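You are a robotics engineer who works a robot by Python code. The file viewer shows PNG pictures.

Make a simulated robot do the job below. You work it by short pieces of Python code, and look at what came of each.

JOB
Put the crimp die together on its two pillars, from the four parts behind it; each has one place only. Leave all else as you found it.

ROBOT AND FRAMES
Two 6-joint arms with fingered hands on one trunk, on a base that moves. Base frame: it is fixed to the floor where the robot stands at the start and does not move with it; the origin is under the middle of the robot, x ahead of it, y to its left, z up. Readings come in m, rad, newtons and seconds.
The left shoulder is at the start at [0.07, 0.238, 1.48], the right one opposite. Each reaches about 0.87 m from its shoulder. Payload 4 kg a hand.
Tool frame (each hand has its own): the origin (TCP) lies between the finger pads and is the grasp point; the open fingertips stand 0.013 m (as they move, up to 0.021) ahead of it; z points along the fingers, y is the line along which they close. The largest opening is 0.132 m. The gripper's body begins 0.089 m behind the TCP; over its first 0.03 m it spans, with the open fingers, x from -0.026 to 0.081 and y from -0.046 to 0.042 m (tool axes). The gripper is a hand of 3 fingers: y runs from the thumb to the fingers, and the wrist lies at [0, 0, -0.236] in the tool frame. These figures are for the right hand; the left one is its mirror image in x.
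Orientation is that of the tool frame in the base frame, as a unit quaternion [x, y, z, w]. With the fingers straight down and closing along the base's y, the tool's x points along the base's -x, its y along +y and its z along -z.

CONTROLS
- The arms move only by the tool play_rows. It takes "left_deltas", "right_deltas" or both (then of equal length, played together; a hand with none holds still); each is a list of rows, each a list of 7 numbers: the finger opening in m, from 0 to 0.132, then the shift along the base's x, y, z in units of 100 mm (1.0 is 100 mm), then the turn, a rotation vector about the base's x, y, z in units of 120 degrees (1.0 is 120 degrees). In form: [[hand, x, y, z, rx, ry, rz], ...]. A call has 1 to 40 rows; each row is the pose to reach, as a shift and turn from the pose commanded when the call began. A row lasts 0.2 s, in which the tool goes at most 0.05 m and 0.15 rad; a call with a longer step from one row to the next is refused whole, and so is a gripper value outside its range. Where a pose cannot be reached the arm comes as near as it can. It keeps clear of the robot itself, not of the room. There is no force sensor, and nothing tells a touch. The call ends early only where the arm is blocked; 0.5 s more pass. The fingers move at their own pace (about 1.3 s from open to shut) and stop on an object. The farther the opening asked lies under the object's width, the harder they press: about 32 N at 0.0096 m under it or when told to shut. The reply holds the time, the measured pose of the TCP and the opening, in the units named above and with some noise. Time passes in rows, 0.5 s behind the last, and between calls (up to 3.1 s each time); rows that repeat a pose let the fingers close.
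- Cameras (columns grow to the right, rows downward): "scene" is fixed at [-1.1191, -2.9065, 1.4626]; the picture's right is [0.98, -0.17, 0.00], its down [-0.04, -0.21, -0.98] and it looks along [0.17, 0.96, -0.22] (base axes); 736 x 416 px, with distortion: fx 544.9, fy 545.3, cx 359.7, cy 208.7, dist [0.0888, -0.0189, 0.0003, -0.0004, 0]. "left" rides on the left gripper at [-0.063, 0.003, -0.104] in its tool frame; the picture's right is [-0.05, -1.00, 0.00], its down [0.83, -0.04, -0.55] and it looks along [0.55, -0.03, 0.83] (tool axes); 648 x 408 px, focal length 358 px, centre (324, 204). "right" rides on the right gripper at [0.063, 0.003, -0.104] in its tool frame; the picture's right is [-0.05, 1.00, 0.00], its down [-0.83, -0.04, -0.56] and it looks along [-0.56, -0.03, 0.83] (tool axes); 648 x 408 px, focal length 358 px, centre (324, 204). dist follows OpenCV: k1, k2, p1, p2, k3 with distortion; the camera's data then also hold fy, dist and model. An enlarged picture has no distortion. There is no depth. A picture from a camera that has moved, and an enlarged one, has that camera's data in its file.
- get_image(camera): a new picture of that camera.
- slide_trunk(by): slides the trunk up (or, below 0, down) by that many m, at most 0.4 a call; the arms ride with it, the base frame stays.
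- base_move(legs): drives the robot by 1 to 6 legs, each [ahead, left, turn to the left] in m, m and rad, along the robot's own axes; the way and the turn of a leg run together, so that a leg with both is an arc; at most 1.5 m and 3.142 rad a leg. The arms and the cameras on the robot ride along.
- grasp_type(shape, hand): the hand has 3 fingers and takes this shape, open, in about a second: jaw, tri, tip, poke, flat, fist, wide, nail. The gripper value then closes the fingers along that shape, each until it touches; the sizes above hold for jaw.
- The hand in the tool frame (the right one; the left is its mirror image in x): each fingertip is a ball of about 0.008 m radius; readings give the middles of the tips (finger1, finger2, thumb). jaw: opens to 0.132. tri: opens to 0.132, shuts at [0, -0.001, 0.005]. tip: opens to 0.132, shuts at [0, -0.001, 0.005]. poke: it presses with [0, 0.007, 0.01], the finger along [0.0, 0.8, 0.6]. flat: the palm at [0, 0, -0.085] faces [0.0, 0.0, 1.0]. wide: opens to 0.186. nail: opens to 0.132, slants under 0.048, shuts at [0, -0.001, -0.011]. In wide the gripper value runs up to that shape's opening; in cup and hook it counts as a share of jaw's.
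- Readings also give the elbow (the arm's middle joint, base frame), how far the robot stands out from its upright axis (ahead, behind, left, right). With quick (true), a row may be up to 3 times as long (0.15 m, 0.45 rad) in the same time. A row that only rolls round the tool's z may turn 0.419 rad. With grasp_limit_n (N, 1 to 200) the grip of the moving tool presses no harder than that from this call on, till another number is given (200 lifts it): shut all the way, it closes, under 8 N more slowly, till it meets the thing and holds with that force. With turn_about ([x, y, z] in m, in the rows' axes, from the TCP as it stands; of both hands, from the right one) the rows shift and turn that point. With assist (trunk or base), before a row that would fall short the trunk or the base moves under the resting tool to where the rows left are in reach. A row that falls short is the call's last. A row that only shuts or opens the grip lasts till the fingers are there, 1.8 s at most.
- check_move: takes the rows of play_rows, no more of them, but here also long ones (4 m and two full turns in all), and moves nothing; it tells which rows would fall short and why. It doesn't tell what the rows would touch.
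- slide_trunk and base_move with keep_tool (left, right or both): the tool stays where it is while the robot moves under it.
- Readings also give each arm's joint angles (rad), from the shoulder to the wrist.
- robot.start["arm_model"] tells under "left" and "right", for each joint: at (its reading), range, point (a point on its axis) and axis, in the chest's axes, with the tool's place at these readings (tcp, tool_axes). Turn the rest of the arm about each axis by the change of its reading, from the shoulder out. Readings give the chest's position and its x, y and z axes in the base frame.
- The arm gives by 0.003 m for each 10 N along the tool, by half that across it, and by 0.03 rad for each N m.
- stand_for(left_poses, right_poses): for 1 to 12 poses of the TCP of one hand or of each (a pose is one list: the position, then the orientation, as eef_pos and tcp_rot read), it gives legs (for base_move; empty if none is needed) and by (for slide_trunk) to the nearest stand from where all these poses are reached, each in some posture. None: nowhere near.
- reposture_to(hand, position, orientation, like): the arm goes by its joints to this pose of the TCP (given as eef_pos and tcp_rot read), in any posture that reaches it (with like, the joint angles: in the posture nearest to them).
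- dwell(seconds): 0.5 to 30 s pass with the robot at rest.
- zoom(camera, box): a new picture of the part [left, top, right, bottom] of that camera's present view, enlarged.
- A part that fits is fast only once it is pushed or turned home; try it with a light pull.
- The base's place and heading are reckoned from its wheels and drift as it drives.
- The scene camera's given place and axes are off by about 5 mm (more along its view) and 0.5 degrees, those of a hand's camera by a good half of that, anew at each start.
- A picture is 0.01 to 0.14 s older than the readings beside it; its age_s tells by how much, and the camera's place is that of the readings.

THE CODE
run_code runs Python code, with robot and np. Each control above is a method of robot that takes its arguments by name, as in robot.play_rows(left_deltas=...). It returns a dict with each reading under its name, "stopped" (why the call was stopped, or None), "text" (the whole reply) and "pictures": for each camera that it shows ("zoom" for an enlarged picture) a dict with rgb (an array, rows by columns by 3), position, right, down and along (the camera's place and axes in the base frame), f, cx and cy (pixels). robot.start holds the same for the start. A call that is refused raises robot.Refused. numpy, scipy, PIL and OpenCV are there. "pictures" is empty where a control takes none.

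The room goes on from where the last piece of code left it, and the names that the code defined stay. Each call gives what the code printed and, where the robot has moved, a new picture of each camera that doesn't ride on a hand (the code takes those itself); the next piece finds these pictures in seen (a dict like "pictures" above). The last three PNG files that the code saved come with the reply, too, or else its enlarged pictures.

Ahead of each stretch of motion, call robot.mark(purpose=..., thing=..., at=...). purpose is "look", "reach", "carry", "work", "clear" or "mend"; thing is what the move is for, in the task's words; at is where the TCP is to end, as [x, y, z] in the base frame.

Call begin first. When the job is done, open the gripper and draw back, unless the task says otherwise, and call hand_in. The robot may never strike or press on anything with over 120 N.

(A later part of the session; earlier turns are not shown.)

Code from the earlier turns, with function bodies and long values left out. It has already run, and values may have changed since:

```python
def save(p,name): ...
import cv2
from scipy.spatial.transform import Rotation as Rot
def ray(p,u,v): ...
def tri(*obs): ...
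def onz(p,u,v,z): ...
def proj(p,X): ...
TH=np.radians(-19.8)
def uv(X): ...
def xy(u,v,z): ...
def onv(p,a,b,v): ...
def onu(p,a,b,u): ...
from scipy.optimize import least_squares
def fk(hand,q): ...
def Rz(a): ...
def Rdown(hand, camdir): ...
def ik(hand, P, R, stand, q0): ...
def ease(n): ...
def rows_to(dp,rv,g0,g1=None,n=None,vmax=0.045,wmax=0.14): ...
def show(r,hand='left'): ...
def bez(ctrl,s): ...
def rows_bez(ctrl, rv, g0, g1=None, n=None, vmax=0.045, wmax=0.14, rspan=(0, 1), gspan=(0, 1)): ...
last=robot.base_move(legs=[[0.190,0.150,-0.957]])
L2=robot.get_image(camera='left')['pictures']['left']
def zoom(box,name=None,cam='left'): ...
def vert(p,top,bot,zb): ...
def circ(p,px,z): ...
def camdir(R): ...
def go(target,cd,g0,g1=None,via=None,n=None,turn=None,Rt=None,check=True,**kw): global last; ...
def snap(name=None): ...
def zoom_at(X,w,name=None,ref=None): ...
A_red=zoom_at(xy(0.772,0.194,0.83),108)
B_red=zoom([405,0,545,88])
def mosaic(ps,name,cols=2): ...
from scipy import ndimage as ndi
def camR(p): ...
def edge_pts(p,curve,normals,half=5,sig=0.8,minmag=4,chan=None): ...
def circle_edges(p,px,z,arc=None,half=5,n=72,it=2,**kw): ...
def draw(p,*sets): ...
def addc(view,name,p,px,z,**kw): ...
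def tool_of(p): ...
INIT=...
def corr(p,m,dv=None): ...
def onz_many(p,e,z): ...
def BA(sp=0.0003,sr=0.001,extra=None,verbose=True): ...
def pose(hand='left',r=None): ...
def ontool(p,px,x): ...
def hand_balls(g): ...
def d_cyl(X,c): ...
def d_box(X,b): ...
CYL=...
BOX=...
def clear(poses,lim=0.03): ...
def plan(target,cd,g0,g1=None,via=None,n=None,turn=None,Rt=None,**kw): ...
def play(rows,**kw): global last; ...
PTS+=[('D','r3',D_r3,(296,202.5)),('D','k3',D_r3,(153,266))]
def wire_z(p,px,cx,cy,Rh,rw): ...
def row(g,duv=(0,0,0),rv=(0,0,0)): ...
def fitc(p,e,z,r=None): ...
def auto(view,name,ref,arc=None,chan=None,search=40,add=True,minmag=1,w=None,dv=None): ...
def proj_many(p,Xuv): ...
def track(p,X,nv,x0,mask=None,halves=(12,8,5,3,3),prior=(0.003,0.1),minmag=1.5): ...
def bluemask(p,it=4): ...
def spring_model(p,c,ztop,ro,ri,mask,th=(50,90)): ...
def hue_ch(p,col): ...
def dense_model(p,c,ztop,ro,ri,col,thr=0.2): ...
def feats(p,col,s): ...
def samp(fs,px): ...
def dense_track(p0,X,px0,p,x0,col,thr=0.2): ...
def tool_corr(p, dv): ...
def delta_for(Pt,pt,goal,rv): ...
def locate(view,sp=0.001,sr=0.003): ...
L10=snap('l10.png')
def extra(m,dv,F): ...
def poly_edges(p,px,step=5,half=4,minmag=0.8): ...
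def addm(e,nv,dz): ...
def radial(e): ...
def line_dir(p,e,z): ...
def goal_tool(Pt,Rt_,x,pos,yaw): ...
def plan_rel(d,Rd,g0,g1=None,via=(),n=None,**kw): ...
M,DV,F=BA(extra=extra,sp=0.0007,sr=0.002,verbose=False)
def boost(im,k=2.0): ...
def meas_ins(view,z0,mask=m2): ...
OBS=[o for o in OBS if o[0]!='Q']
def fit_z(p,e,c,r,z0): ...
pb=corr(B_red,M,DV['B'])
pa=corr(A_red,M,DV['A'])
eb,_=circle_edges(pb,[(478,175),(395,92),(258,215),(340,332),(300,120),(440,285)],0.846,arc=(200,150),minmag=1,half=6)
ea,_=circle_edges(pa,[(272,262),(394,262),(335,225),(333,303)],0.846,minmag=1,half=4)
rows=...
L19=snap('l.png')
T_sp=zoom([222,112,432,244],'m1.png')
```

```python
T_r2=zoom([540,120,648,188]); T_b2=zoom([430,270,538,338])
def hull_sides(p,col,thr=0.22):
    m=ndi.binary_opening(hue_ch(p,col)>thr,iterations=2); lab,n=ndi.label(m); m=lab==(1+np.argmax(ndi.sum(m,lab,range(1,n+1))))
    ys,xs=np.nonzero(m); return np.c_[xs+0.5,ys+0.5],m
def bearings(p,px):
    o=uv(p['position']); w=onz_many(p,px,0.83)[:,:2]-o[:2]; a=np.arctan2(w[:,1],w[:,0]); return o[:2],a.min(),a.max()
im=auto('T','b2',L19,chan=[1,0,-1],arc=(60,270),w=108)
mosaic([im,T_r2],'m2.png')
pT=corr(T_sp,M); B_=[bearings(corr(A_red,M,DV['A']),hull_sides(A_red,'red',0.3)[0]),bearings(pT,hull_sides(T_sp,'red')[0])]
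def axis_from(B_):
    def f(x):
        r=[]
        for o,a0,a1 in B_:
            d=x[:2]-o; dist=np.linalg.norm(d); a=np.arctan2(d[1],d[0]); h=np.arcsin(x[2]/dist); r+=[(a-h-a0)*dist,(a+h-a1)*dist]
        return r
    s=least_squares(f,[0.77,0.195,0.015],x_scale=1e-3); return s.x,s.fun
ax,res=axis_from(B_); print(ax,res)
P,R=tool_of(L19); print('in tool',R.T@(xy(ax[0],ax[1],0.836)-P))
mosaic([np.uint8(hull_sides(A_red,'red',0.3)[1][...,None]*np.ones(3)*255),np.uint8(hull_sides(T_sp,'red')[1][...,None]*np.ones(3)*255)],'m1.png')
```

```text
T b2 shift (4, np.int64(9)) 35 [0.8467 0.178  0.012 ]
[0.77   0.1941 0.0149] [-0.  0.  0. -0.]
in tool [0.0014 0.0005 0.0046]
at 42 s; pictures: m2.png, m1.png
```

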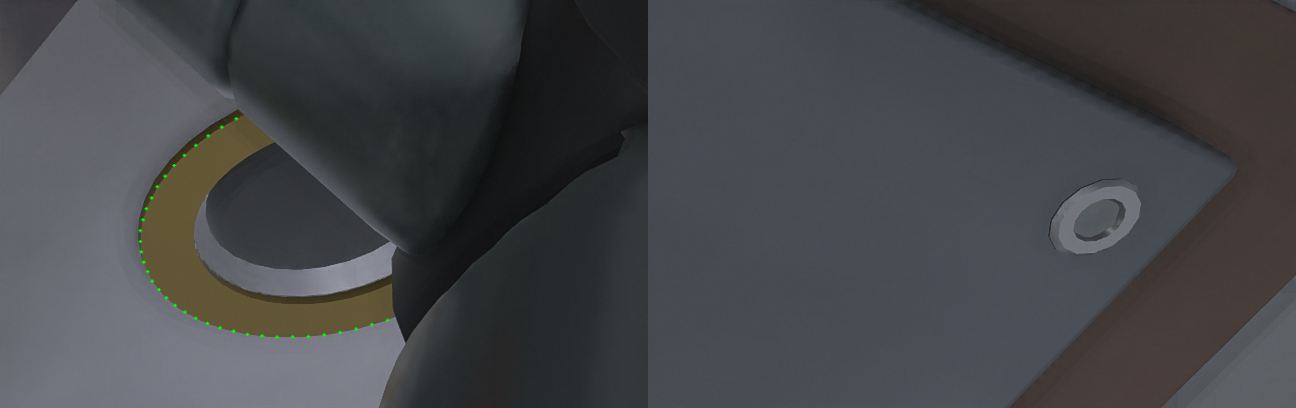

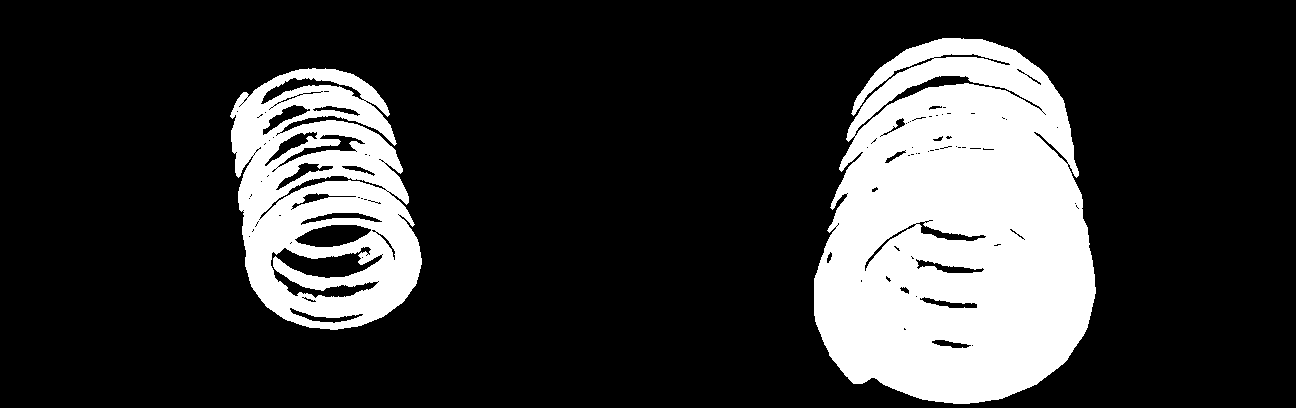

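```python
PTS.append(('T','r2',T_r2,(448,218)))
def locate(view,sp=0.001,sr=0.003):
    ob=[o for o in OBS if o[0]==view]; pt=[o for o in PTS if o[0]==view]
    def f(dv):
        r=[dv[:3]/sp,dv[3:]/sr]
        for v,n,p,e in ob:
            c=F[n]; w=onz_many(corr(p,M,dv),e,c[2]); dist=np.linalg.norm(xy(*c[:3])-p['position'])
            r.append((np.linalg.norm(w[:,:2]-c[:2],axis=1)-c[3])/(dist*0.0004)*np.sqrt(6/len(e)))
        for v,n,p,q in pt: r.append((proj(corr(p,M,dv),xy(*F[n][:3]))-q)/p['f']/0.0005)
        return np.concatenate(r)
    sol=least_squares(f,np.zeros(6),x_scale=1e-3); DV[view]=sol.x; print(view,'view correction',sol.x*1000,'cost',round(sol.cost,1)); return sol.x
locate('T',sp=0.0007,sr=0.002); pT=corr(T_sp,M,DV['T']); B_[1]=bearings(pT,hull_sides(T_sp,'red')[0]); ax,res=axis_from(B_)
Pt,Rt_=tool_corr(L19,DV['T']); loc=Rt_.T@(np.r_[ax[:2],0.836]-Pt); print(ax,loc)
d=Rt_@np.r_[loc[0]+0.0005,loc[1]-0.0012,0]; d[2]=0; print(d)
robot.mark(purpose='reach',thing='red spring',at=list(xy(*(Pt+d))))
play([row(0.04,d),row(0.035,d),row(0.0,d)],grasp_limit_n=15)
L20=snap('l.png'); T2_sp=zoom([222,112,432,244]); mosaic([T_sp,T2_sp],'m1.png')
```

```text
T view correction [-0.5462  0.8921 -0.2248 -0.99   -0.1826  0.2233] cost 3.0
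[0.7695 0.194  0.015 ] [0.0021 0.0005 0.0044]
[ 0.0016 -0.0022  0.    ]
t 44.6 stopped None uvz [0.7726 0.1929 0.8412] (read [0.7725 0.1949 0.8412] ) c 109.93 tool z [-0.0074  0.001  -1.    ] grip 0.023 tips [[-0.0113, 0.0176, 0.0049], [0.0115, 0.0176, 0.0044], [0.0002, -0.0205, 0.0026]] q [0.12, 0.33, 0.0, 1.185, 0.339, -1.333, -2.321] chest z 1.4782
at 45 s; pictures: scene, l.png, m1.png
```

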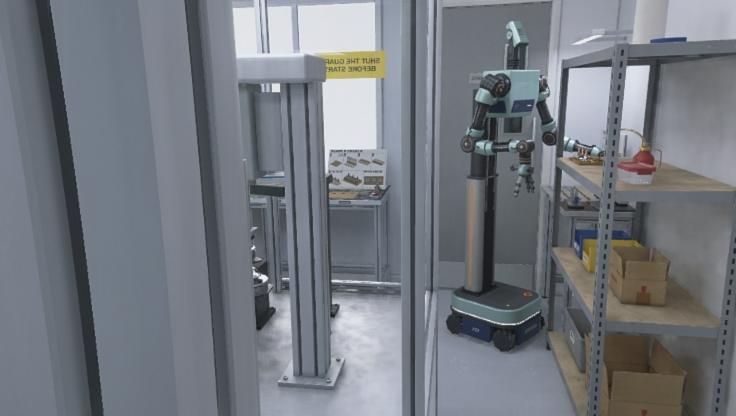

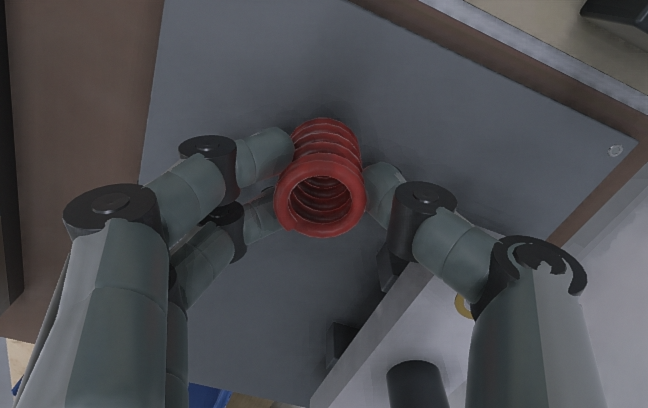

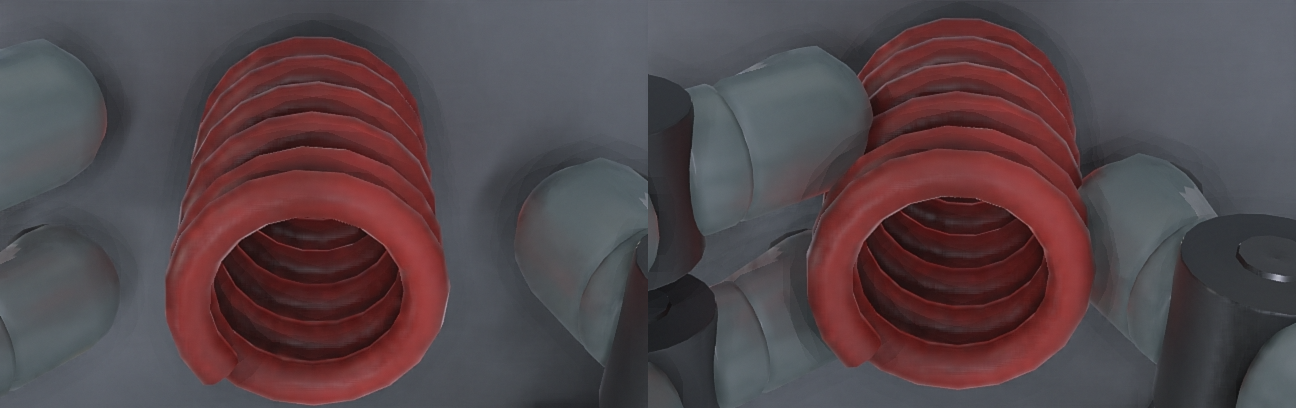

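```python
del CYL['red']
rows=plan((0.626,0.167,0.956),110,0.0,0.0,via=[(0.772,0.193,0.93),(0.72,0.18,0.96)],n=10)
robot.mark(purpose='carry',thing='red spring',at=list(xy(0.626,0.167,0.956)))
play(rows)
L21=snap('l.png'); V_sp=zoom([222,112,432,244])
```

```text
10 rows, clearance mm {'plate': 19.3, 'tray': 25.0} | every row is in reach
t 47.5 stopped None uvz [0.6247 0.1666 0.9572] (read [0.6249 0.1681 0.9567] ) c 109.94 tool z [ 0.0006  0.0032 -1.    ] grip 0.0227 tips [[-0.0113, 0.0176, 0.0049], [0.0115, 0.0176, 0.0044], [0.0002, -0.0205, 0.0026]] q [-0.288, 0.225, 0.0, 2.033, 0.215, -1.733, -2.093] chest z 1.4798
at 48 s; pictures: scene, l.png
```

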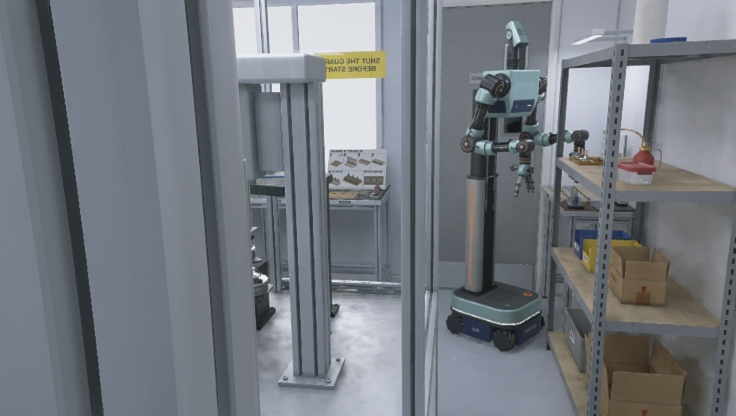

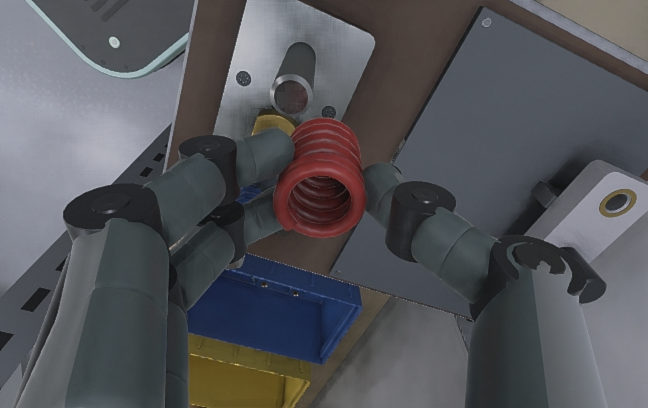

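```python
ims=[auto('V','t2',L21,minmag=0.5),auto('V','s_nh',L21),auto('V','s_fh',L21,arc=(160,20)),auto('V','f2',L21,arc=(210,350),search=20),auto('V','b2',L21,chan=[1,0,-1])]
locate('V')
footR=np.r_[ax[:2],F['r3'][2]-0.0003]
Xr,pxr=dense_model(pT,footR,0.845,0.015,0.0102,'red',thr=0.22)
Pt,Rt_=tool_corr(L21,DV['V']); pV=corr(V_sp,M,DV['V'])
xr=dense_track(pT,Xr,pxr,pV,np.r_[Pt[0]-0.0008,Pt[1]+0.0002,Pt[2]-0.0366,0,-0.03,0],'red',thr=0.22); print('foot',xr[:3],'rot deg',np.degrees(xr[3:]),'tool',Pt,'pillar',F['t2'])
def warpcheck(p0,px0,X,p,x):
    im=p['rgb'].copy(); g=ndi.gaussian_gradient_magnitude(p0['rgb'].astype(float)[...,0],1.0); k=samp([g],px0)>4.5
    return draw(p,proj_many(p,X[k]@Rot.from_rotvec(x[3:]).as_matrix().T+x[:3])[::2])
mosaic(ims+[warpcheck(pT,pxr,Xr,pV,xr)],'m1.png')
```

```text
V t2 shift (-10, np.int64(7)) 72 [0.605  0.1761 0.0075]
V s_nh shift (-6, np.int64(2)) 72 [0.5749 0.1502 0.0049]
V s_fh shift (-4, np.int64(2)) 44 [0.6352 0.1507 0.0049]
V f2 shift (-6, np.int64(2)) 28 [0.6049 0.1765 0.0095]
V b2 shift (-1, np.int64(8)) 72 [0.8467 0.178  0.0122]
V view correction [ 0.9083  0.753  -0.986  -2.7574  1.8935  1.2504] cost 8.6
pts 15395 median 0.009428412887696441
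foot [0.625  0.1676 0.9204] rot deg [ 0.6591 -1.157  -1.1931] tool [0.6253 0.1673 0.9564] pillar [0.6055 0.1768 0.9021 0.0075]
at 48 s; pictures: m1.png
```

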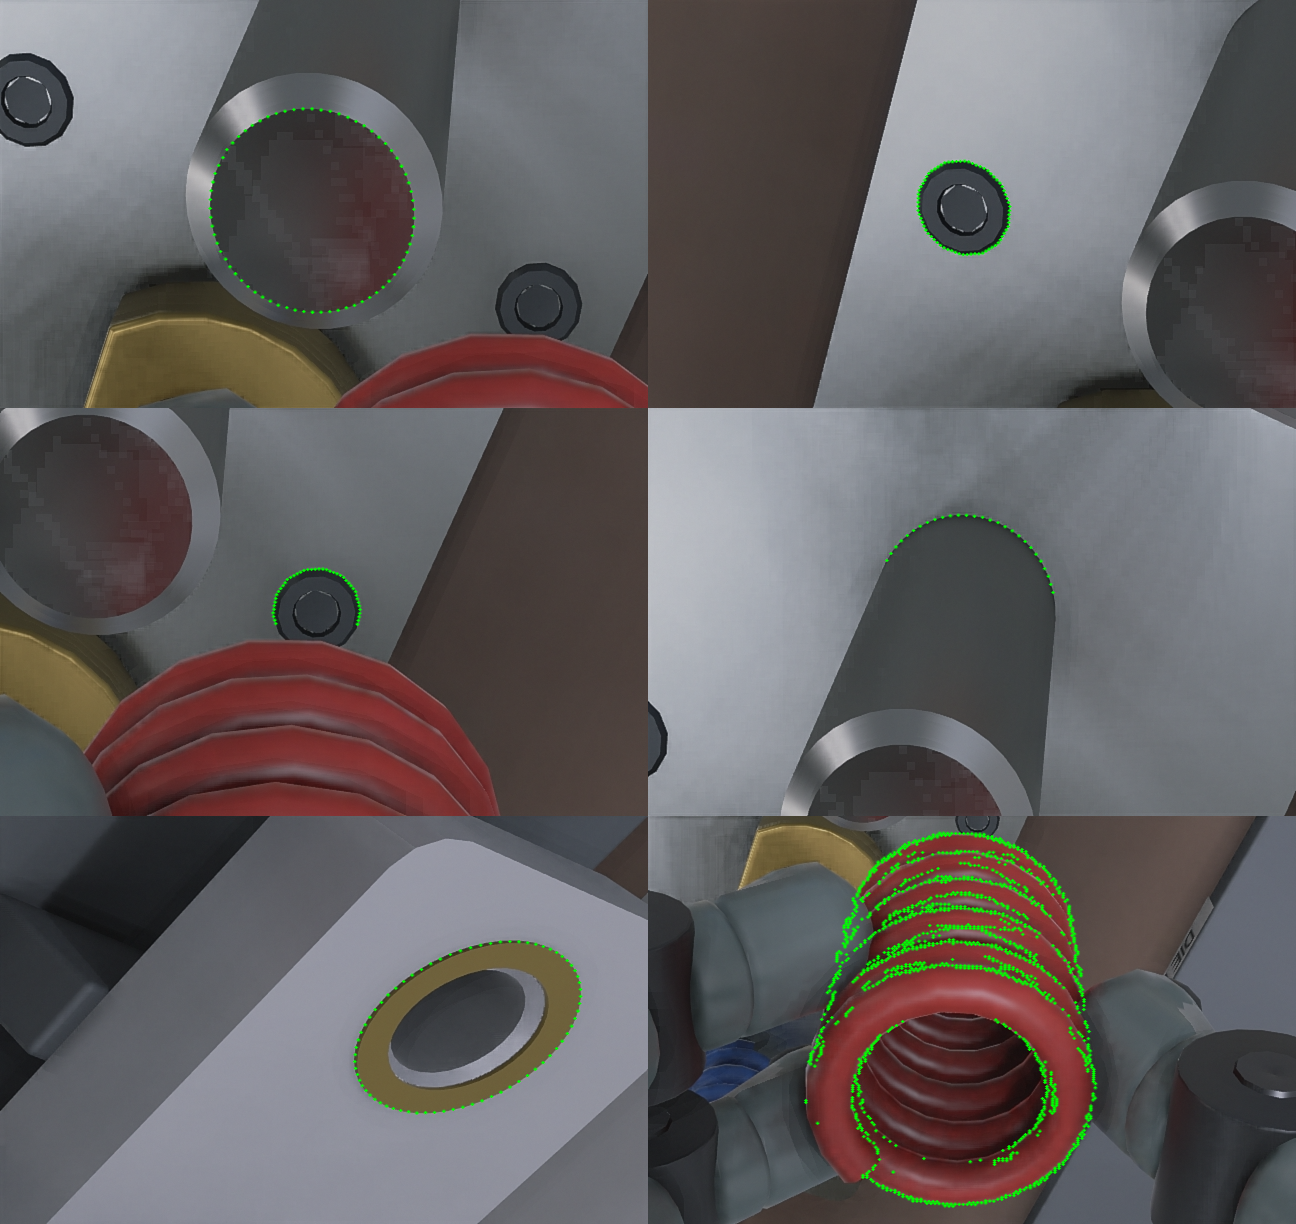

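```python
rv=-np.r_[xr[3:5],0]; d=delta_for(Pt,xr[:3],[F['t2'][0],F['t2'][1],0.9047],rv); print(d)
robot.mark(purpose='carry',thing='red spring',at=list(xy(*(Pt+d))))
play(rows_bez([xy(d[0],d[1],-0.003),xy(*d)],xy(*rv),0.0,n=4))
L22=snap('l.png'); W_sp=zoom([222,112,432,244])
ims=[auto('W','s_nh',L22),auto('W','f2',L22,arc=(210,350),search=20)]
S4=zoom([560,176,590,196],None,'scene')
mosaic(ims+[W_sp,cv2.resize(S4['rgb'],(648,408))],'m1.png')
```

```text
[-0.0187  0.0097 -0.0157]
t 48.7 stopped None uvz [0.6078 0.1749 0.9413] (read [0.606  0.1762 0.9402] ) c 110.01 tool z [-0.02   -0.0092 -0.9998] grip 0.0227 tips [[-0.0113, 0.0176, 0.0049], [0.0115, 0.0176, 0.0044], [0.0002, -0.0205, 0.0026]] q [-0.353, 0.232, 0.0, 2.032, 0.237, -1.674, -2.089] chest z 1.4798
W s_nh shift (7, np.int64(15)) 72 [0.5767 0.1494 0.005 ]
W f2 shift (6, np.int64(16)) 28 [0.6067 0.1757 0.0095]
at 49 s; pictures: scene, l.png, m1.png
```

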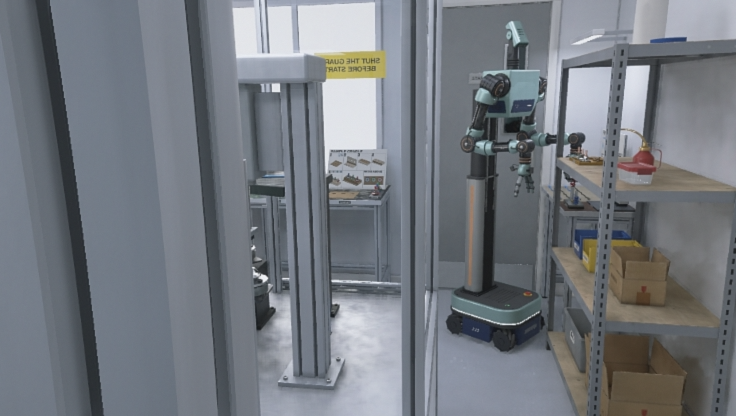

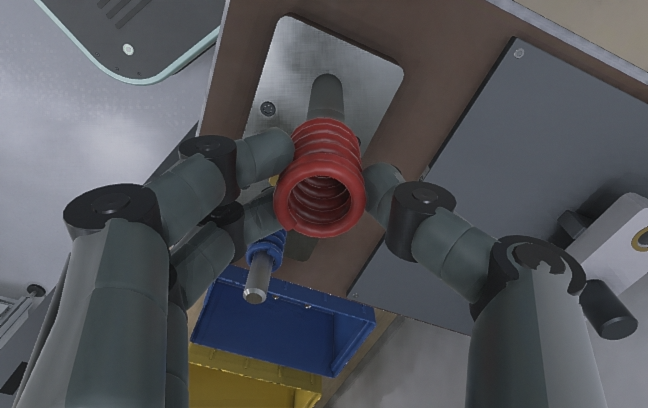

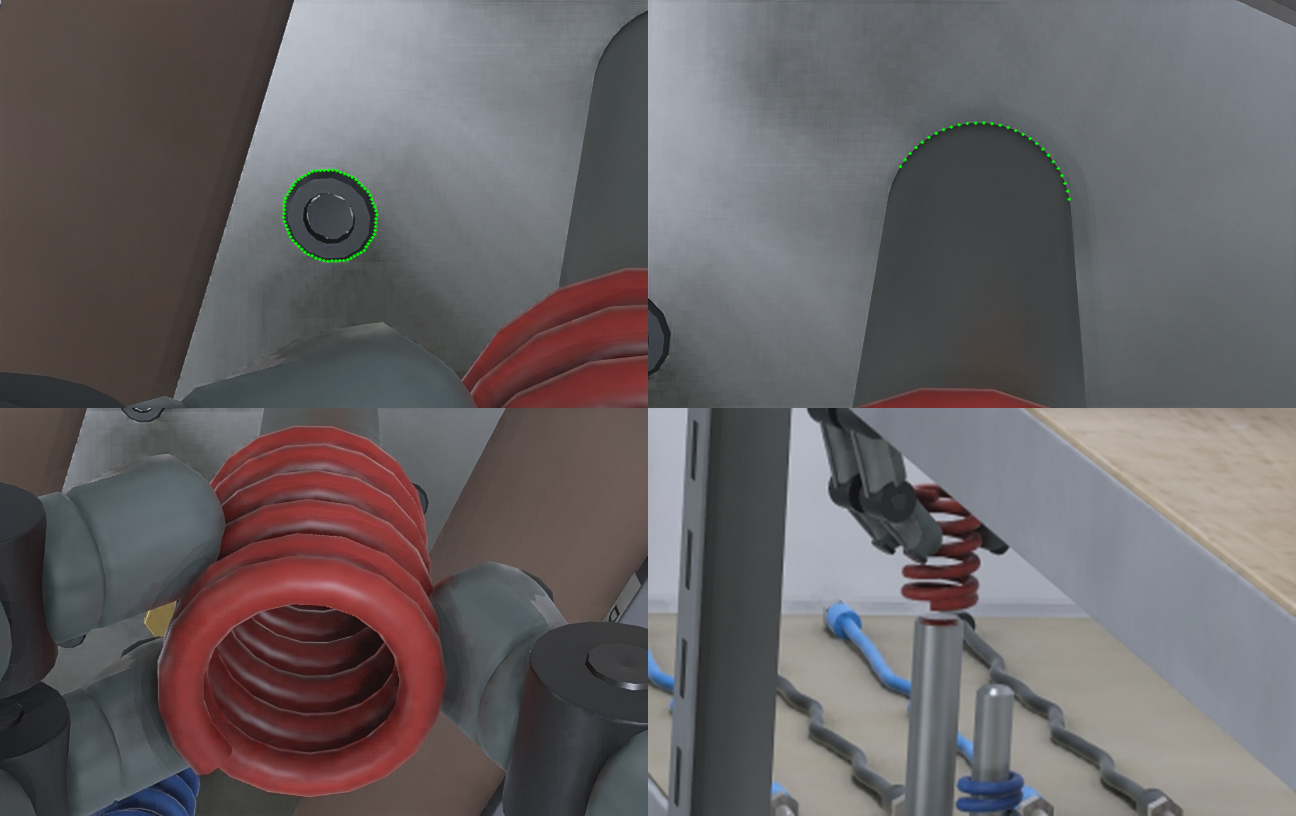

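```python
ims=[auto('W','t1',L22,minmag=0.5),auto('W','sh',L22,minmag=0.5)]
locate('W'); Pt,Rt_=tool_corr(L22,DV['W']); pV=corr(W_sp,M,DV['W'])
xr=dense_track(pT,Xr,pxr,pV,np.r_[F['t2'][:2],0.9047,0,0,-0.02],'red',thr=0.22); print('foot',xr[:3],'rot deg',np.degrees(xr[3:]),'tool',Pt,'pillar',F['t2'])
mosaic(ims,'m2.png')
e=F['t2'][:2]-xr[:2]
if np.abs(e).max()<0.0015 and np.abs(xr[3:5]).max()<0.02:
    H_=xr[2]-F['pocket'][2]-0.0005; zs=[0.002,0.006,0.012,0.024,0.042,0.06,H_-0.009,H_-0.0025,H_]
    robot.mark(purpose='carry',thing='red spring',at=list(xy(Pt[0]+e[0],Pt[1]+e[1],Pt[2]-H_)))
    play([row(0.0,(e[0],e[1],-z)) for z in zs])
    L23=snap('l.png'); S4=zoom([560,190,590,210],'s2.png','scene')
```

```text
W t1 shift (9, np.int64(13)) 69 [0.6079 0.0631 0.005 ]
W sh shift (0, np.int64(9)) 70 [0.8478 0.1216 0.0109]
W view correction [-1.0918  1.547  -0.3141 -0.3956 -1.2835  0.2702] cost 4.3
pts 15393 median 0.009072264881186906
foot [0.6053 0.176  0.905 ] rot deg [ 0.1014 -0.0257 -1.3416] tool [0.6064 0.176  0.941 ] pillar [0.6055 0.1768 0.9021 0.0075]
t 50.9 stopped None uvz [0.6062 0.176  0.8548] (read [0.6063 0.1777 0.8544] ) c 110.09 tool z [-0.0158 -0.0115 -0.9998] grip 0.0226 tips [[-0.0113, 0.0176, 0.0049], [0.0115, 0.0176, 0.0044], [0.0002, -0.0205, 0.0026]] q [-0.323, 0.164, 0.0, 1.74, 0.175, -1.422, -2.169] chest z 1.4798
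at 51 s; pictures: scene, m2.png, l.png, s2.png
```

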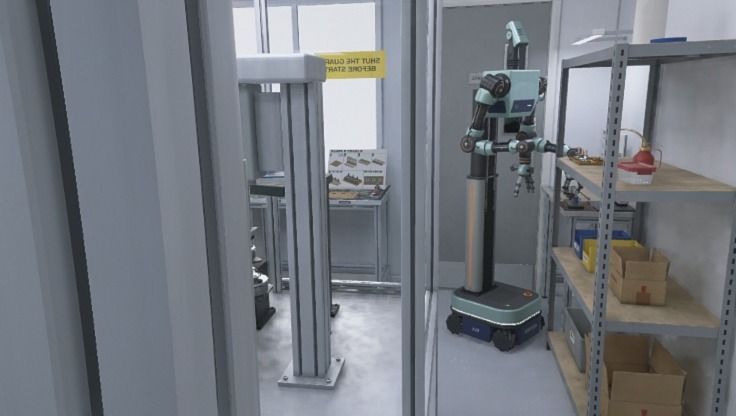

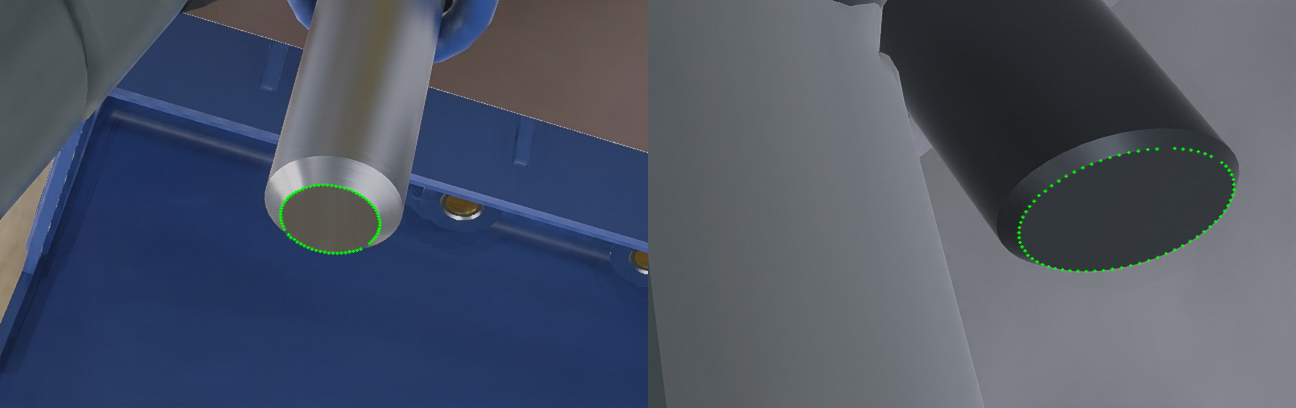

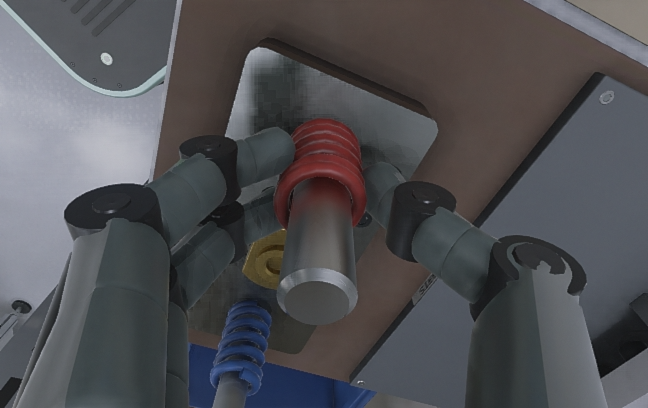

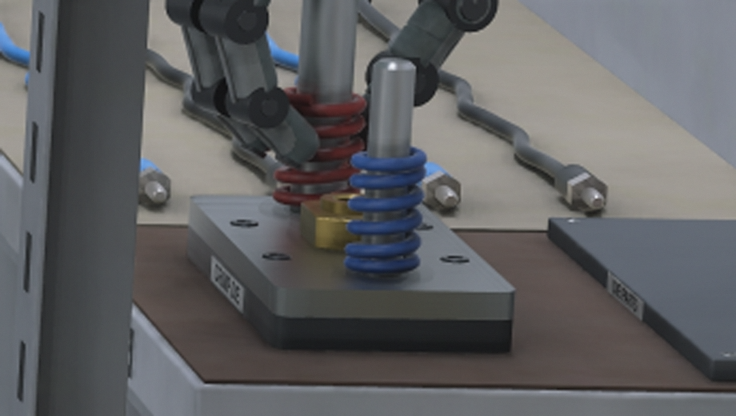

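```python
M,DV,F=BA(extra=extra,sp=0.0007,sr=0.002,verbose=False); INIT.update({k:list(v) for k,v in F.items()}); print(M*1000,{k:F[k] for k in ('pocket','t1','t2','b1','b2','sh')})
CYL['red']=[0.6055,0.1768,0.0152,0.864]
pc=(F['b1'][:2]+F['b2'][:2])/2; print('plate centre',pc,'axis',np.degrees(np.arctan2(*(F['b2']-F['b1'])[[1,0]])),'spacing',np.linalg.norm(F['b2'][:2]-F['b1'][:2]),np.linalg.norm(F['t2'][:2]-F['t1'][:2]))
rows=plan((pc[0],pc[1],0.8445),90.5,0.046,0.068,via=[(0.607,0.177,0.93),(0.62,0.175,0.96),(0.84,0.123,0.97),(0.846,0.123,0.93)])
print(robot.check_move(left_deltas=rows)['text'])
C=uv(last['chest position']); print(C)
for cz in (1.48,1.45,1.43):
    for t,cd in [((pc[0],pc[1],0.8445),90.5),((pc[0],pc[1],0.93),90.5),((0.606,0.12,0.945),270.5),((0.606,0.12,0.97),270.5),((0.606,0.12,0.88),270.5)]:
        q,e,pts=ik('left',xy(*t),Rdown('left',cd),(C[0],C[1],np.degrees(-0.944-TH),cz),[0.3,0,0,1.5,0,-1.6,-2.5 if cd<100 else 0.5]); print(cz,t,np.round(q,2),round(e,4))
save(L2,'l2.png'); r=zoom([600,120,700,230],'s2.png','scene')
```

```text
[-1.1081  0.1653  0.8683  4.8616 -2.655   0.8763] {'pocket': array([0.6057, 0.1201, 0.8199, 0.0163]), 't1': array([0.6064, 0.064 , 0.8962, 0.005 ]), 't2': array([0.6054, 0.1761, 0.9023, 0.0075]), 'b1': array([0.8468, 0.066 , 0.8478, 0.0146]), 'b2': array([0.8457, 0.1782, 0.848 , 0.0121]), 'sh': array([0.8462, 0.1221, 0.8836, 0.011 ])}
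plate centre [0.8462 0.1221] axis 90.58895534261107 spacing 0.11217540534981703 0.1121395546702378
13 rows, clearance mm {'shank': 15.4, 'thick': 1.2, 'insert': 20.2, 'red': 8.8, 'plate': 8.9, 'bar1': 17.2, 'bar2': 17.2, 'tray': 25.5, 'die': 25.2, 'wall': 4.0} | every row is in reach
every row is in reach
left fingertips at the last pose, as now bent (base frame): [[0.825, -0.153, 0.84], [0.818, -0.175, 0.84], [0.857, -0.177, 0.842]]
[0.1977 0.1147 1.4798]
1.48 (np.float64(0.8462343182066303), np.float64(0.12211592109864901), 0.8445) [ 0.57  0.22  0.    0.57  0.2  -1.16 -2.74] 0.0
1.48 (np.float64(0.8462343182066303), np.float64(0.12211592109864901), 0.93) [ 0.42  0.27  0.    1.08  0.25 -1.52 -2.66] 0.0
1.48 (0.606, 0.12, 0.945) [-0.25 -0.02  0.    1.97 -0.02 -1.73  0.6 ] 0.0
1.48 (0.606, 0.12, 0.97) [-0.24 -0.02  0.    2.04 -0.02 -1.81  0.6 ] 0.0
1.48 (0.606, 0.12, 0.88) [-0.24 -0.01  0.    1.76 -0.01 -1.52  0.6 ] 0.0
1.45 (np.float64(0.8462343182066303), np.float64(0.12211592109864901), 0.8445) [ 0.49  0.24  0.    0.8   0.22 -1.31 -2.71] 0.0
1.45 (np.float64(0.8462343182066303), np.float64(0.12211592109864901), 0.93) [ 0.41  0.29  0.    1.19  0.26 -1.61 -2.64] 0.0
1.45 (0.606, 0.12, 0.945) [-0.24 -0.02  0.    2.06 -0.02 -1.82  0.6 ] 0.0
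1.45 (0.606, 0.12, 0.97) [-0.22 -0.02  0.    2.12 -0.02 -1.9   0.6 ] 0.0
1.45 (0.606, 0.12, 0.88) [-0.25 -0.01  0.    1.86 -0.01 -1.61  0.6 ] 0.0
1.43 (np.float64(0.8462343182066303), np.float64(0.12211592109864901), 0.8445) [ 0.46  0.25  0.    0.92  0.23 -1.39 -2.69] 0.0
1.43 (np.float64(0.8462343182066303), np.float64(0.12211592109864901), 0.93) [ 0.41  0.3   0.    1.25  0.28 -1.67 -2.63] 0.0
1.43 (0.606, 0.12, 0.945) [-0.22 -0.02  0.    2.11 -0.02 -1.89  0.6 ] 0.0
1.43 (0.606, 0.12, 0.97) [-0.2  -0.02  0.    2.17 -0.02 -1.97  0.59] 0.0
1.43 (0.606, 0.12, 0.88) [-0.25 -0.01  0.    1.92 -0.01 -1.68  0.6 ] 0.0
at 51 s; pictures: scene, l2.png, s2.png
```

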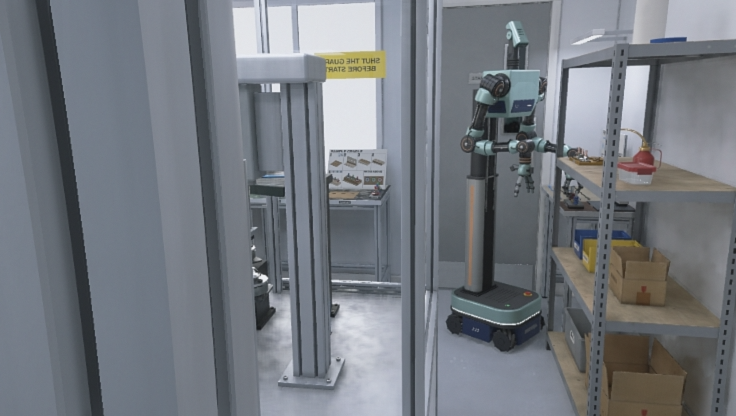

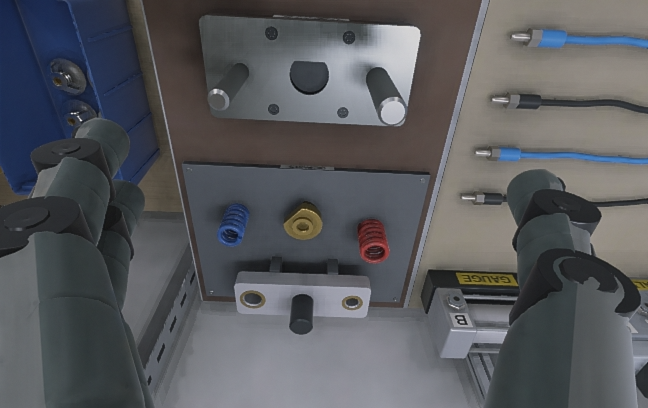

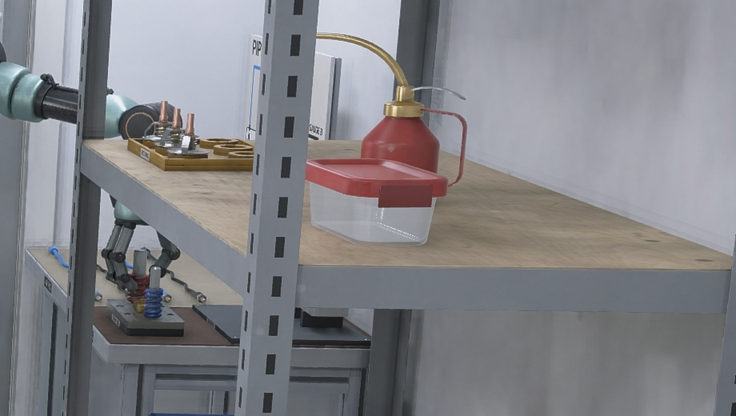

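```python
pj=corr(L10,M,DV['J']); print('rear post back edge',onv(pj,284,380,-0.038),'front edge',onv(pj,226,360,-0.038))
rows=plan((pc[0],pc[1],0.8445),90.6,0.046,0.066,via=[(0.606,0.177,0.93),(0.606,0.177,0.955),(0.62,0.175,0.96),(0.835,0.123,0.965),(0.846,0.122,0.93)],n=14,gspan=(0,0.6))
```

```text
rear post back edge [ 0.9553 -0.038   0.7923] front edge [ 0.887  -0.038   0.8153]
14 rows, clearance mm {'shank': 13.8, 'thick': 13.9, 'insert': 20.2, 'red': 8.7, 'plate': 8.1, 'bar1': 16.5, 'bar2': 16.6, 'tray': 25.5, 'die': 25.1, 'wall': 4.2} | every row is in reach
at 51 s; pictures: scene
```

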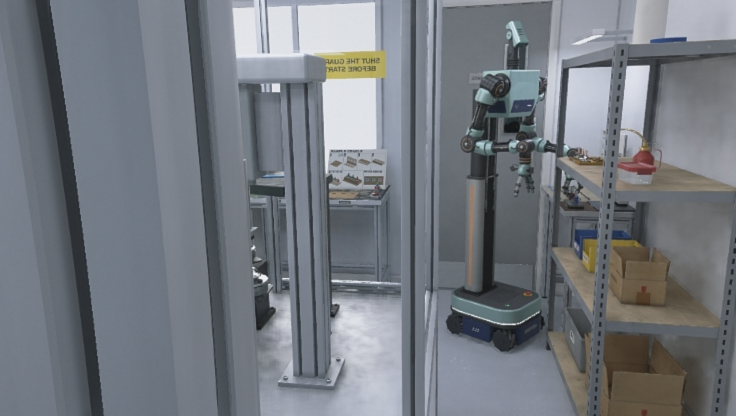

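```python
BOX['wall'][0]=0.93
robot.mark(purpose='clear',thing='red spring',at=list(xy(0.606,0.177,0.855)))
play([row(0.046)])
rows=plan((pc[0],pc[1],0.8445),90.6,0.046,0.066,via=[(0.606,0.177,0.93),(0.606,0.177,0.955),(0.62,0.175,0.96),(0.835,0.123,0.965),(0.846,0.122,0.93)],n=15,gspan=(0,0.6))
robot.mark(purpose='reach',thing='top plate',at=list(xy(pc[0],pc[1],0.8445)))
play(rows)
L24=snap('l.png')
```

```text
t 52.1 stopped None uvz [0.6047 0.1766 0.8539] (read [0.6059 0.1777 0.8548] ) c 109.96 tool z [-0.0176 -0.0092 -0.9998] grip 0.0457 tips [[-0.0121, 0.0313, 0.0053], [0.0124, 0.0312, 0.0044], [0.0002, -0.032, 0.0033]] q [-0.325, 0.164, 0.0, 1.74, 0.175, -1.422, -2.169] chest z 1.4798
15 rows, clearance mm {'shank': 13.8, 'thick': 14.0, 'insert': 20.6, 'red': 7.6, 'plate': 8.1, 'bar1': 16.5, 'bar2': 16.6, 'tray': 25.5, 'die': 24.0, 'wall': 14.2} | every row is in reach
t 55.7 stopped None uvz [0.8481 0.1233 0.845 ] (read [0.8474 0.1231 0.845 ] ) c 90.88 tool z [-0.0021 -0.0008 -1.    ] grip 0.0651 tips [[-0.0121, 0.0395, 0.0052], [0.0123, 0.0411, 0.0053], [-0.0002, -0.042, 0.0037]] q [0.552, 0.23, 0.0, 0.611, 0.211, -1.182, -2.73] chest z 1.4791
at 56 s; pictures: scene, l.png
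```

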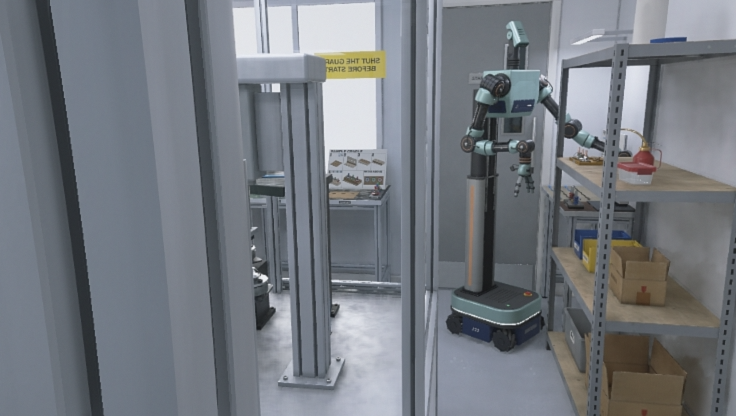

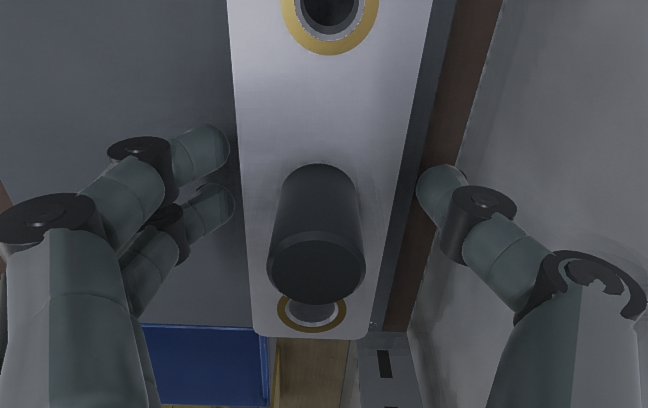

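```python
def plate_pics():
    return [zoom([265,0,395,82]),zoom([250,222,380,304]),zoom([258,270,366,338])]
Y_=plate_pics()
ims=[]
e,c=circle_edges(corr(Y_[0],M),[proj(Y_[0],onz(L24,*q,0.848)) for q in [(280,8),(378,12),(329,55),(297,42),(362,42)]],0.848,arc=(355,185),chan=[1,0,-1],half=10); OBS.append(('Y','b2',Y_[0],e)); ims.append(draw(Y_[0],e)); print(c)
ims.append(auto('Y','sh',L24,minmag=0.5,w=140)); ims.append(auto('Y','b1',L24,chan=[1,0,-1],arc=(330,210),w=108))
locate('Y'); Pt,Rt_=tool_corr(L24,DV['Y']); print(Pt,'plate centre in tool',Rt_.T@(np.r_[pc,0.8476]-Pt),'c',np.degrees(np.arctan2(-Rt_[1,0],-Rt_[0,0])),Rt_[:,2])
mosaic(ims+[Y_[1]],'m1.png')
```

```text
[0.8452 0.1803 0.0121]
Y sh shift (-8, np.int64(-16)) 38 [0.8457 0.1234 0.0109]
Y b1 shift (-10, np.int64(-12)) 50 [0.846  0.0674 0.0146]
Y view correction [-0.5658 -1.9334 -0.9601 -3.4075 -2.1218  2.8628] cost 73.3
[0.8487 0.1211 0.8443] plate centre in tool [-0.0011  0.0025 -0.0033] c 91.04413625852803 [ 0.001  -0.0033 -1.    ]
at 56 s; pictures: m1.png
```

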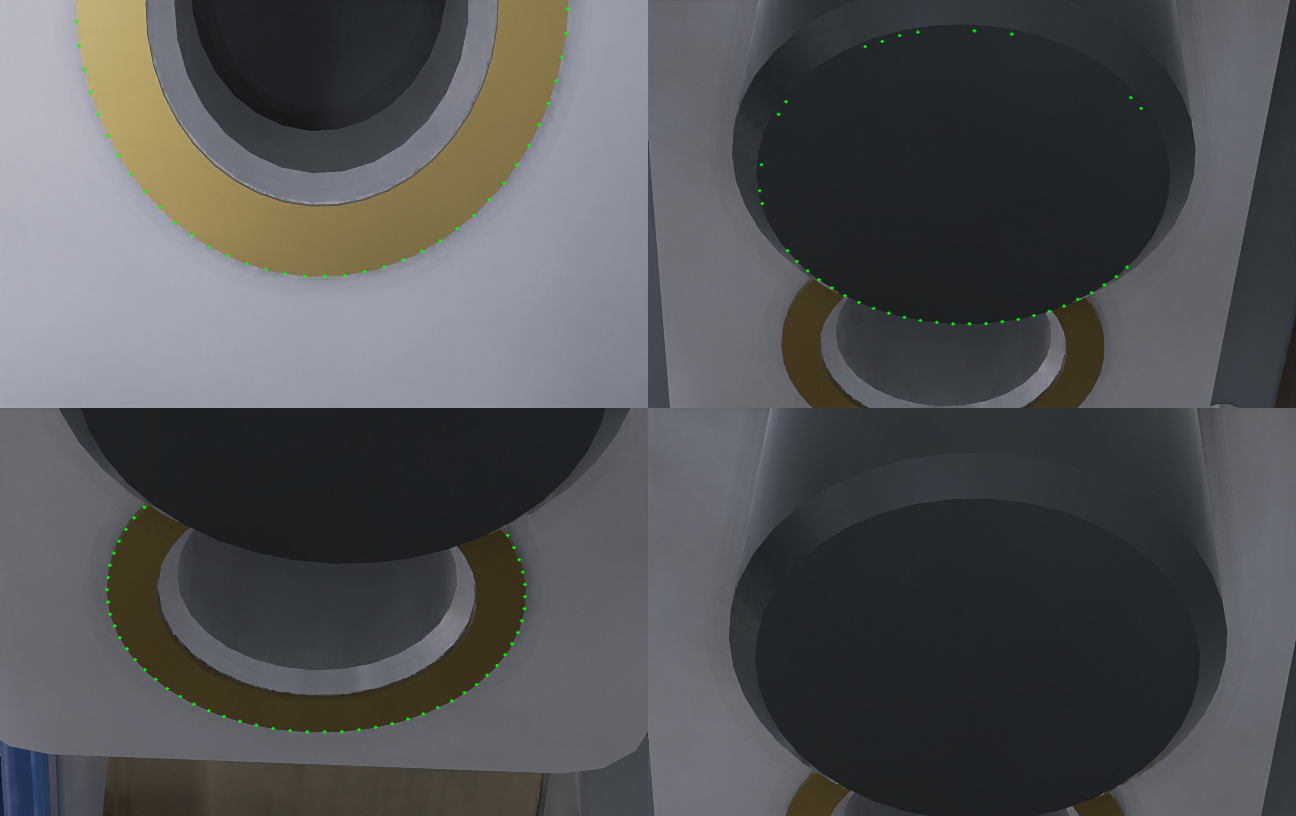

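```python
OBS=[o for o in OBS if not(o[0]=='Y' and o[1]=='sh')]
e,c=circle_edges(corr(Y_[1],M),[(108,255),(552,258),(328,90),(180,135),(470,135),(200,378),(470,372)],0.8836,half=4,minmag=0.4,arc=(140,40)); OBS.append(('Y','sh',Y_[1],e)); print(c,len(e))
locate('Y'); Pt,Rt_=tool_corr(L24,DV['Y']); loc=Rt_.T@(np.r_[pc,0.8476]-Pt); print(Pt,'plate centre in tool',loc,'c',np.degrees(np.arctan2(-Rt_[1,0],-Rt_[0,0])),Rt_[:,2])
p0=corr(Y_[0],M,DV['Y']); 
for nm,px,z in [('ring inner',[(147,5),(497,5),(318,205),(190,140),(450,140)],0.848),('bore top',[(175,5),(468,5),(318,172),(215,115),(425,115)],0.846),('bore bottom',[(193,5),(446,5),(318,130),(230,90),(405,90)],0.828)]:
    ee,cc=circle_edges(p0,px,z,arc=(10,170),half=4,minmag=0.4); print(nm,cc-np.r_[F['b2'][:2],0])
p2=corr(Y_[2],M,DV['Y']); print('big bore top',circ(p2,[(178,170),(457,170),(320,262),(220,232),(420,232)],0.846)-np.r_[F['b1'][:2],0])
print('plate edges',onz_many(corr(L24,M,DV['Y']),[(227,2),(251,310),(433,2),(373,315)],0.8474))
mosaic([draw(Y_[1],e)],'m1.png',1)
```

```text
[0.8457 0.1235 0.0111] 55
Y view correction [-0.461  -2.1018 -0.9184 -2.0731 -0.9506  2.9128] cost 17.0
[0.8487 0.121  0.8442] plate centre in tool [-0.0011  0.0025 -0.0034] c 91.0472213397215 [-0.0005 -0.0025 -1.    ]
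ring inner [-0.     -0.0001  0.0086]
bore top [ 0.     -0.0002  0.0073]
bore bottom [ 0.0001 -0.0003  0.0074]
big bore top [-0.0007  0.0055  0.0096]
plate edges [[0.8207 0.1766 0.8474]
 [0.8215 0.0642 0.8474]
 [0.8708 0.18   0.8474]
 [0.8727 0.0646 0.8474]]
at 56 s; pictures: m1.png
```

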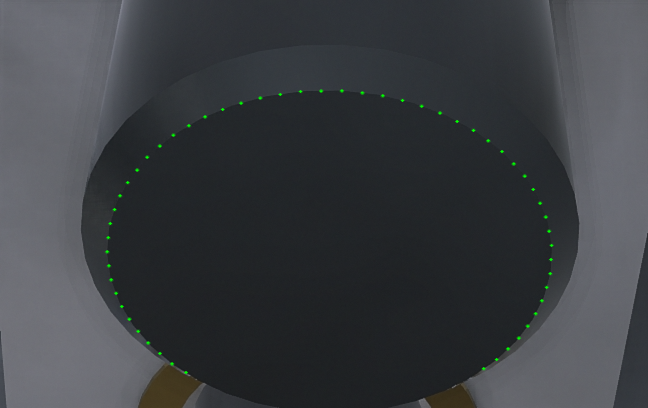

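```python
d=Rt_@np.r_[loc[0]+0.0003,loc[1]+0.0005,0]; d[2]=0; rv=(0.002,0,np.radians(-0.45)); print(d)
robot.mark(purpose='reach',thing='top plate',at=list(xy(*(Pt+d))))
play([row(0.06,d,rv),row(0.056,d,rv),row(0.0,d,rv),row(0.0,d,rv)],grasp_limit_n=60)
L25=snap('l.png')
```

```text
[-0.003   0.0007  0.    ]
t 58.1 stopped None uvz [0.8453 0.1233 0.8434] (read [0.8443 0.1243 0.8447] ) c 90.54 tool z [-0.0033 -0.0012 -1.    ] grip 0.0447 tips [[-0.0119, 0.0285, 0.0045], [0.0121, 0.0292, 0.005], [0.0, -0.0313, 0.0044]] q [0.534, 0.23, 0.0, 0.637, 0.213, -1.194, -2.735] chest z 1.4793
at 58 s; pictures: scene, l.png
```

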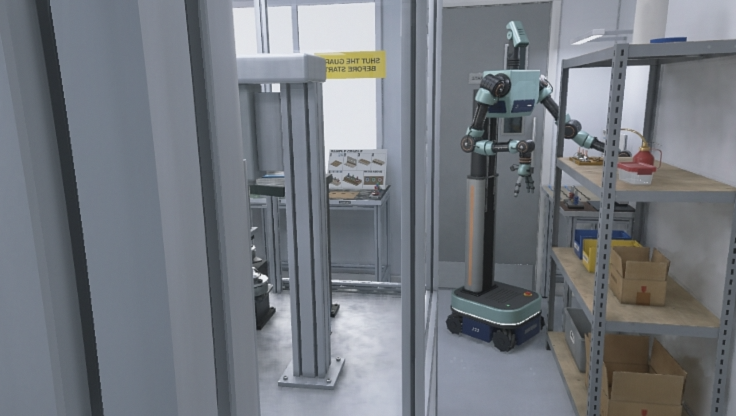

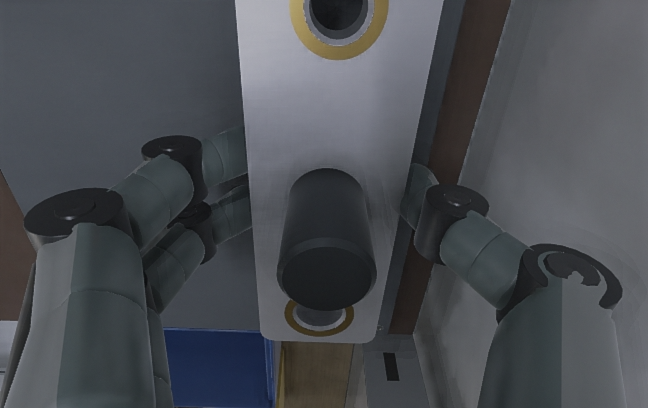

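```python
robot.mark(purpose='carry',thing='top plate',at=list(xy(0.843,0.122,0.889)))
play([row(0,(du,0,z)) for du,z in [(0,0.002),(0,0.008),(0,0.02),(-0.001,0.034),(-0.003,0.045)]])
L26=snap('l.png'); S5=zoom([590,176,650,214],'s2.png','scene')
```

```text
t 59.6 stopped None uvz [0.8417 0.1251 0.8907] (read [0.8422 0.1253 0.8909] ) c 90.49 tool z [-0.0031 -0.0018 -1.    ] grip 0.0447 tips [[-0.0119, 0.0285, 0.0045], [0.0121, 0.0292, 0.005], [0.0, -0.0313, 0.0044]] q [0.422, 0.26, 0.0, 0.967, 0.241, -1.407, -2.684] chest z 1.4793
at 60 s; pictures: scene, l.png, s2.png
```

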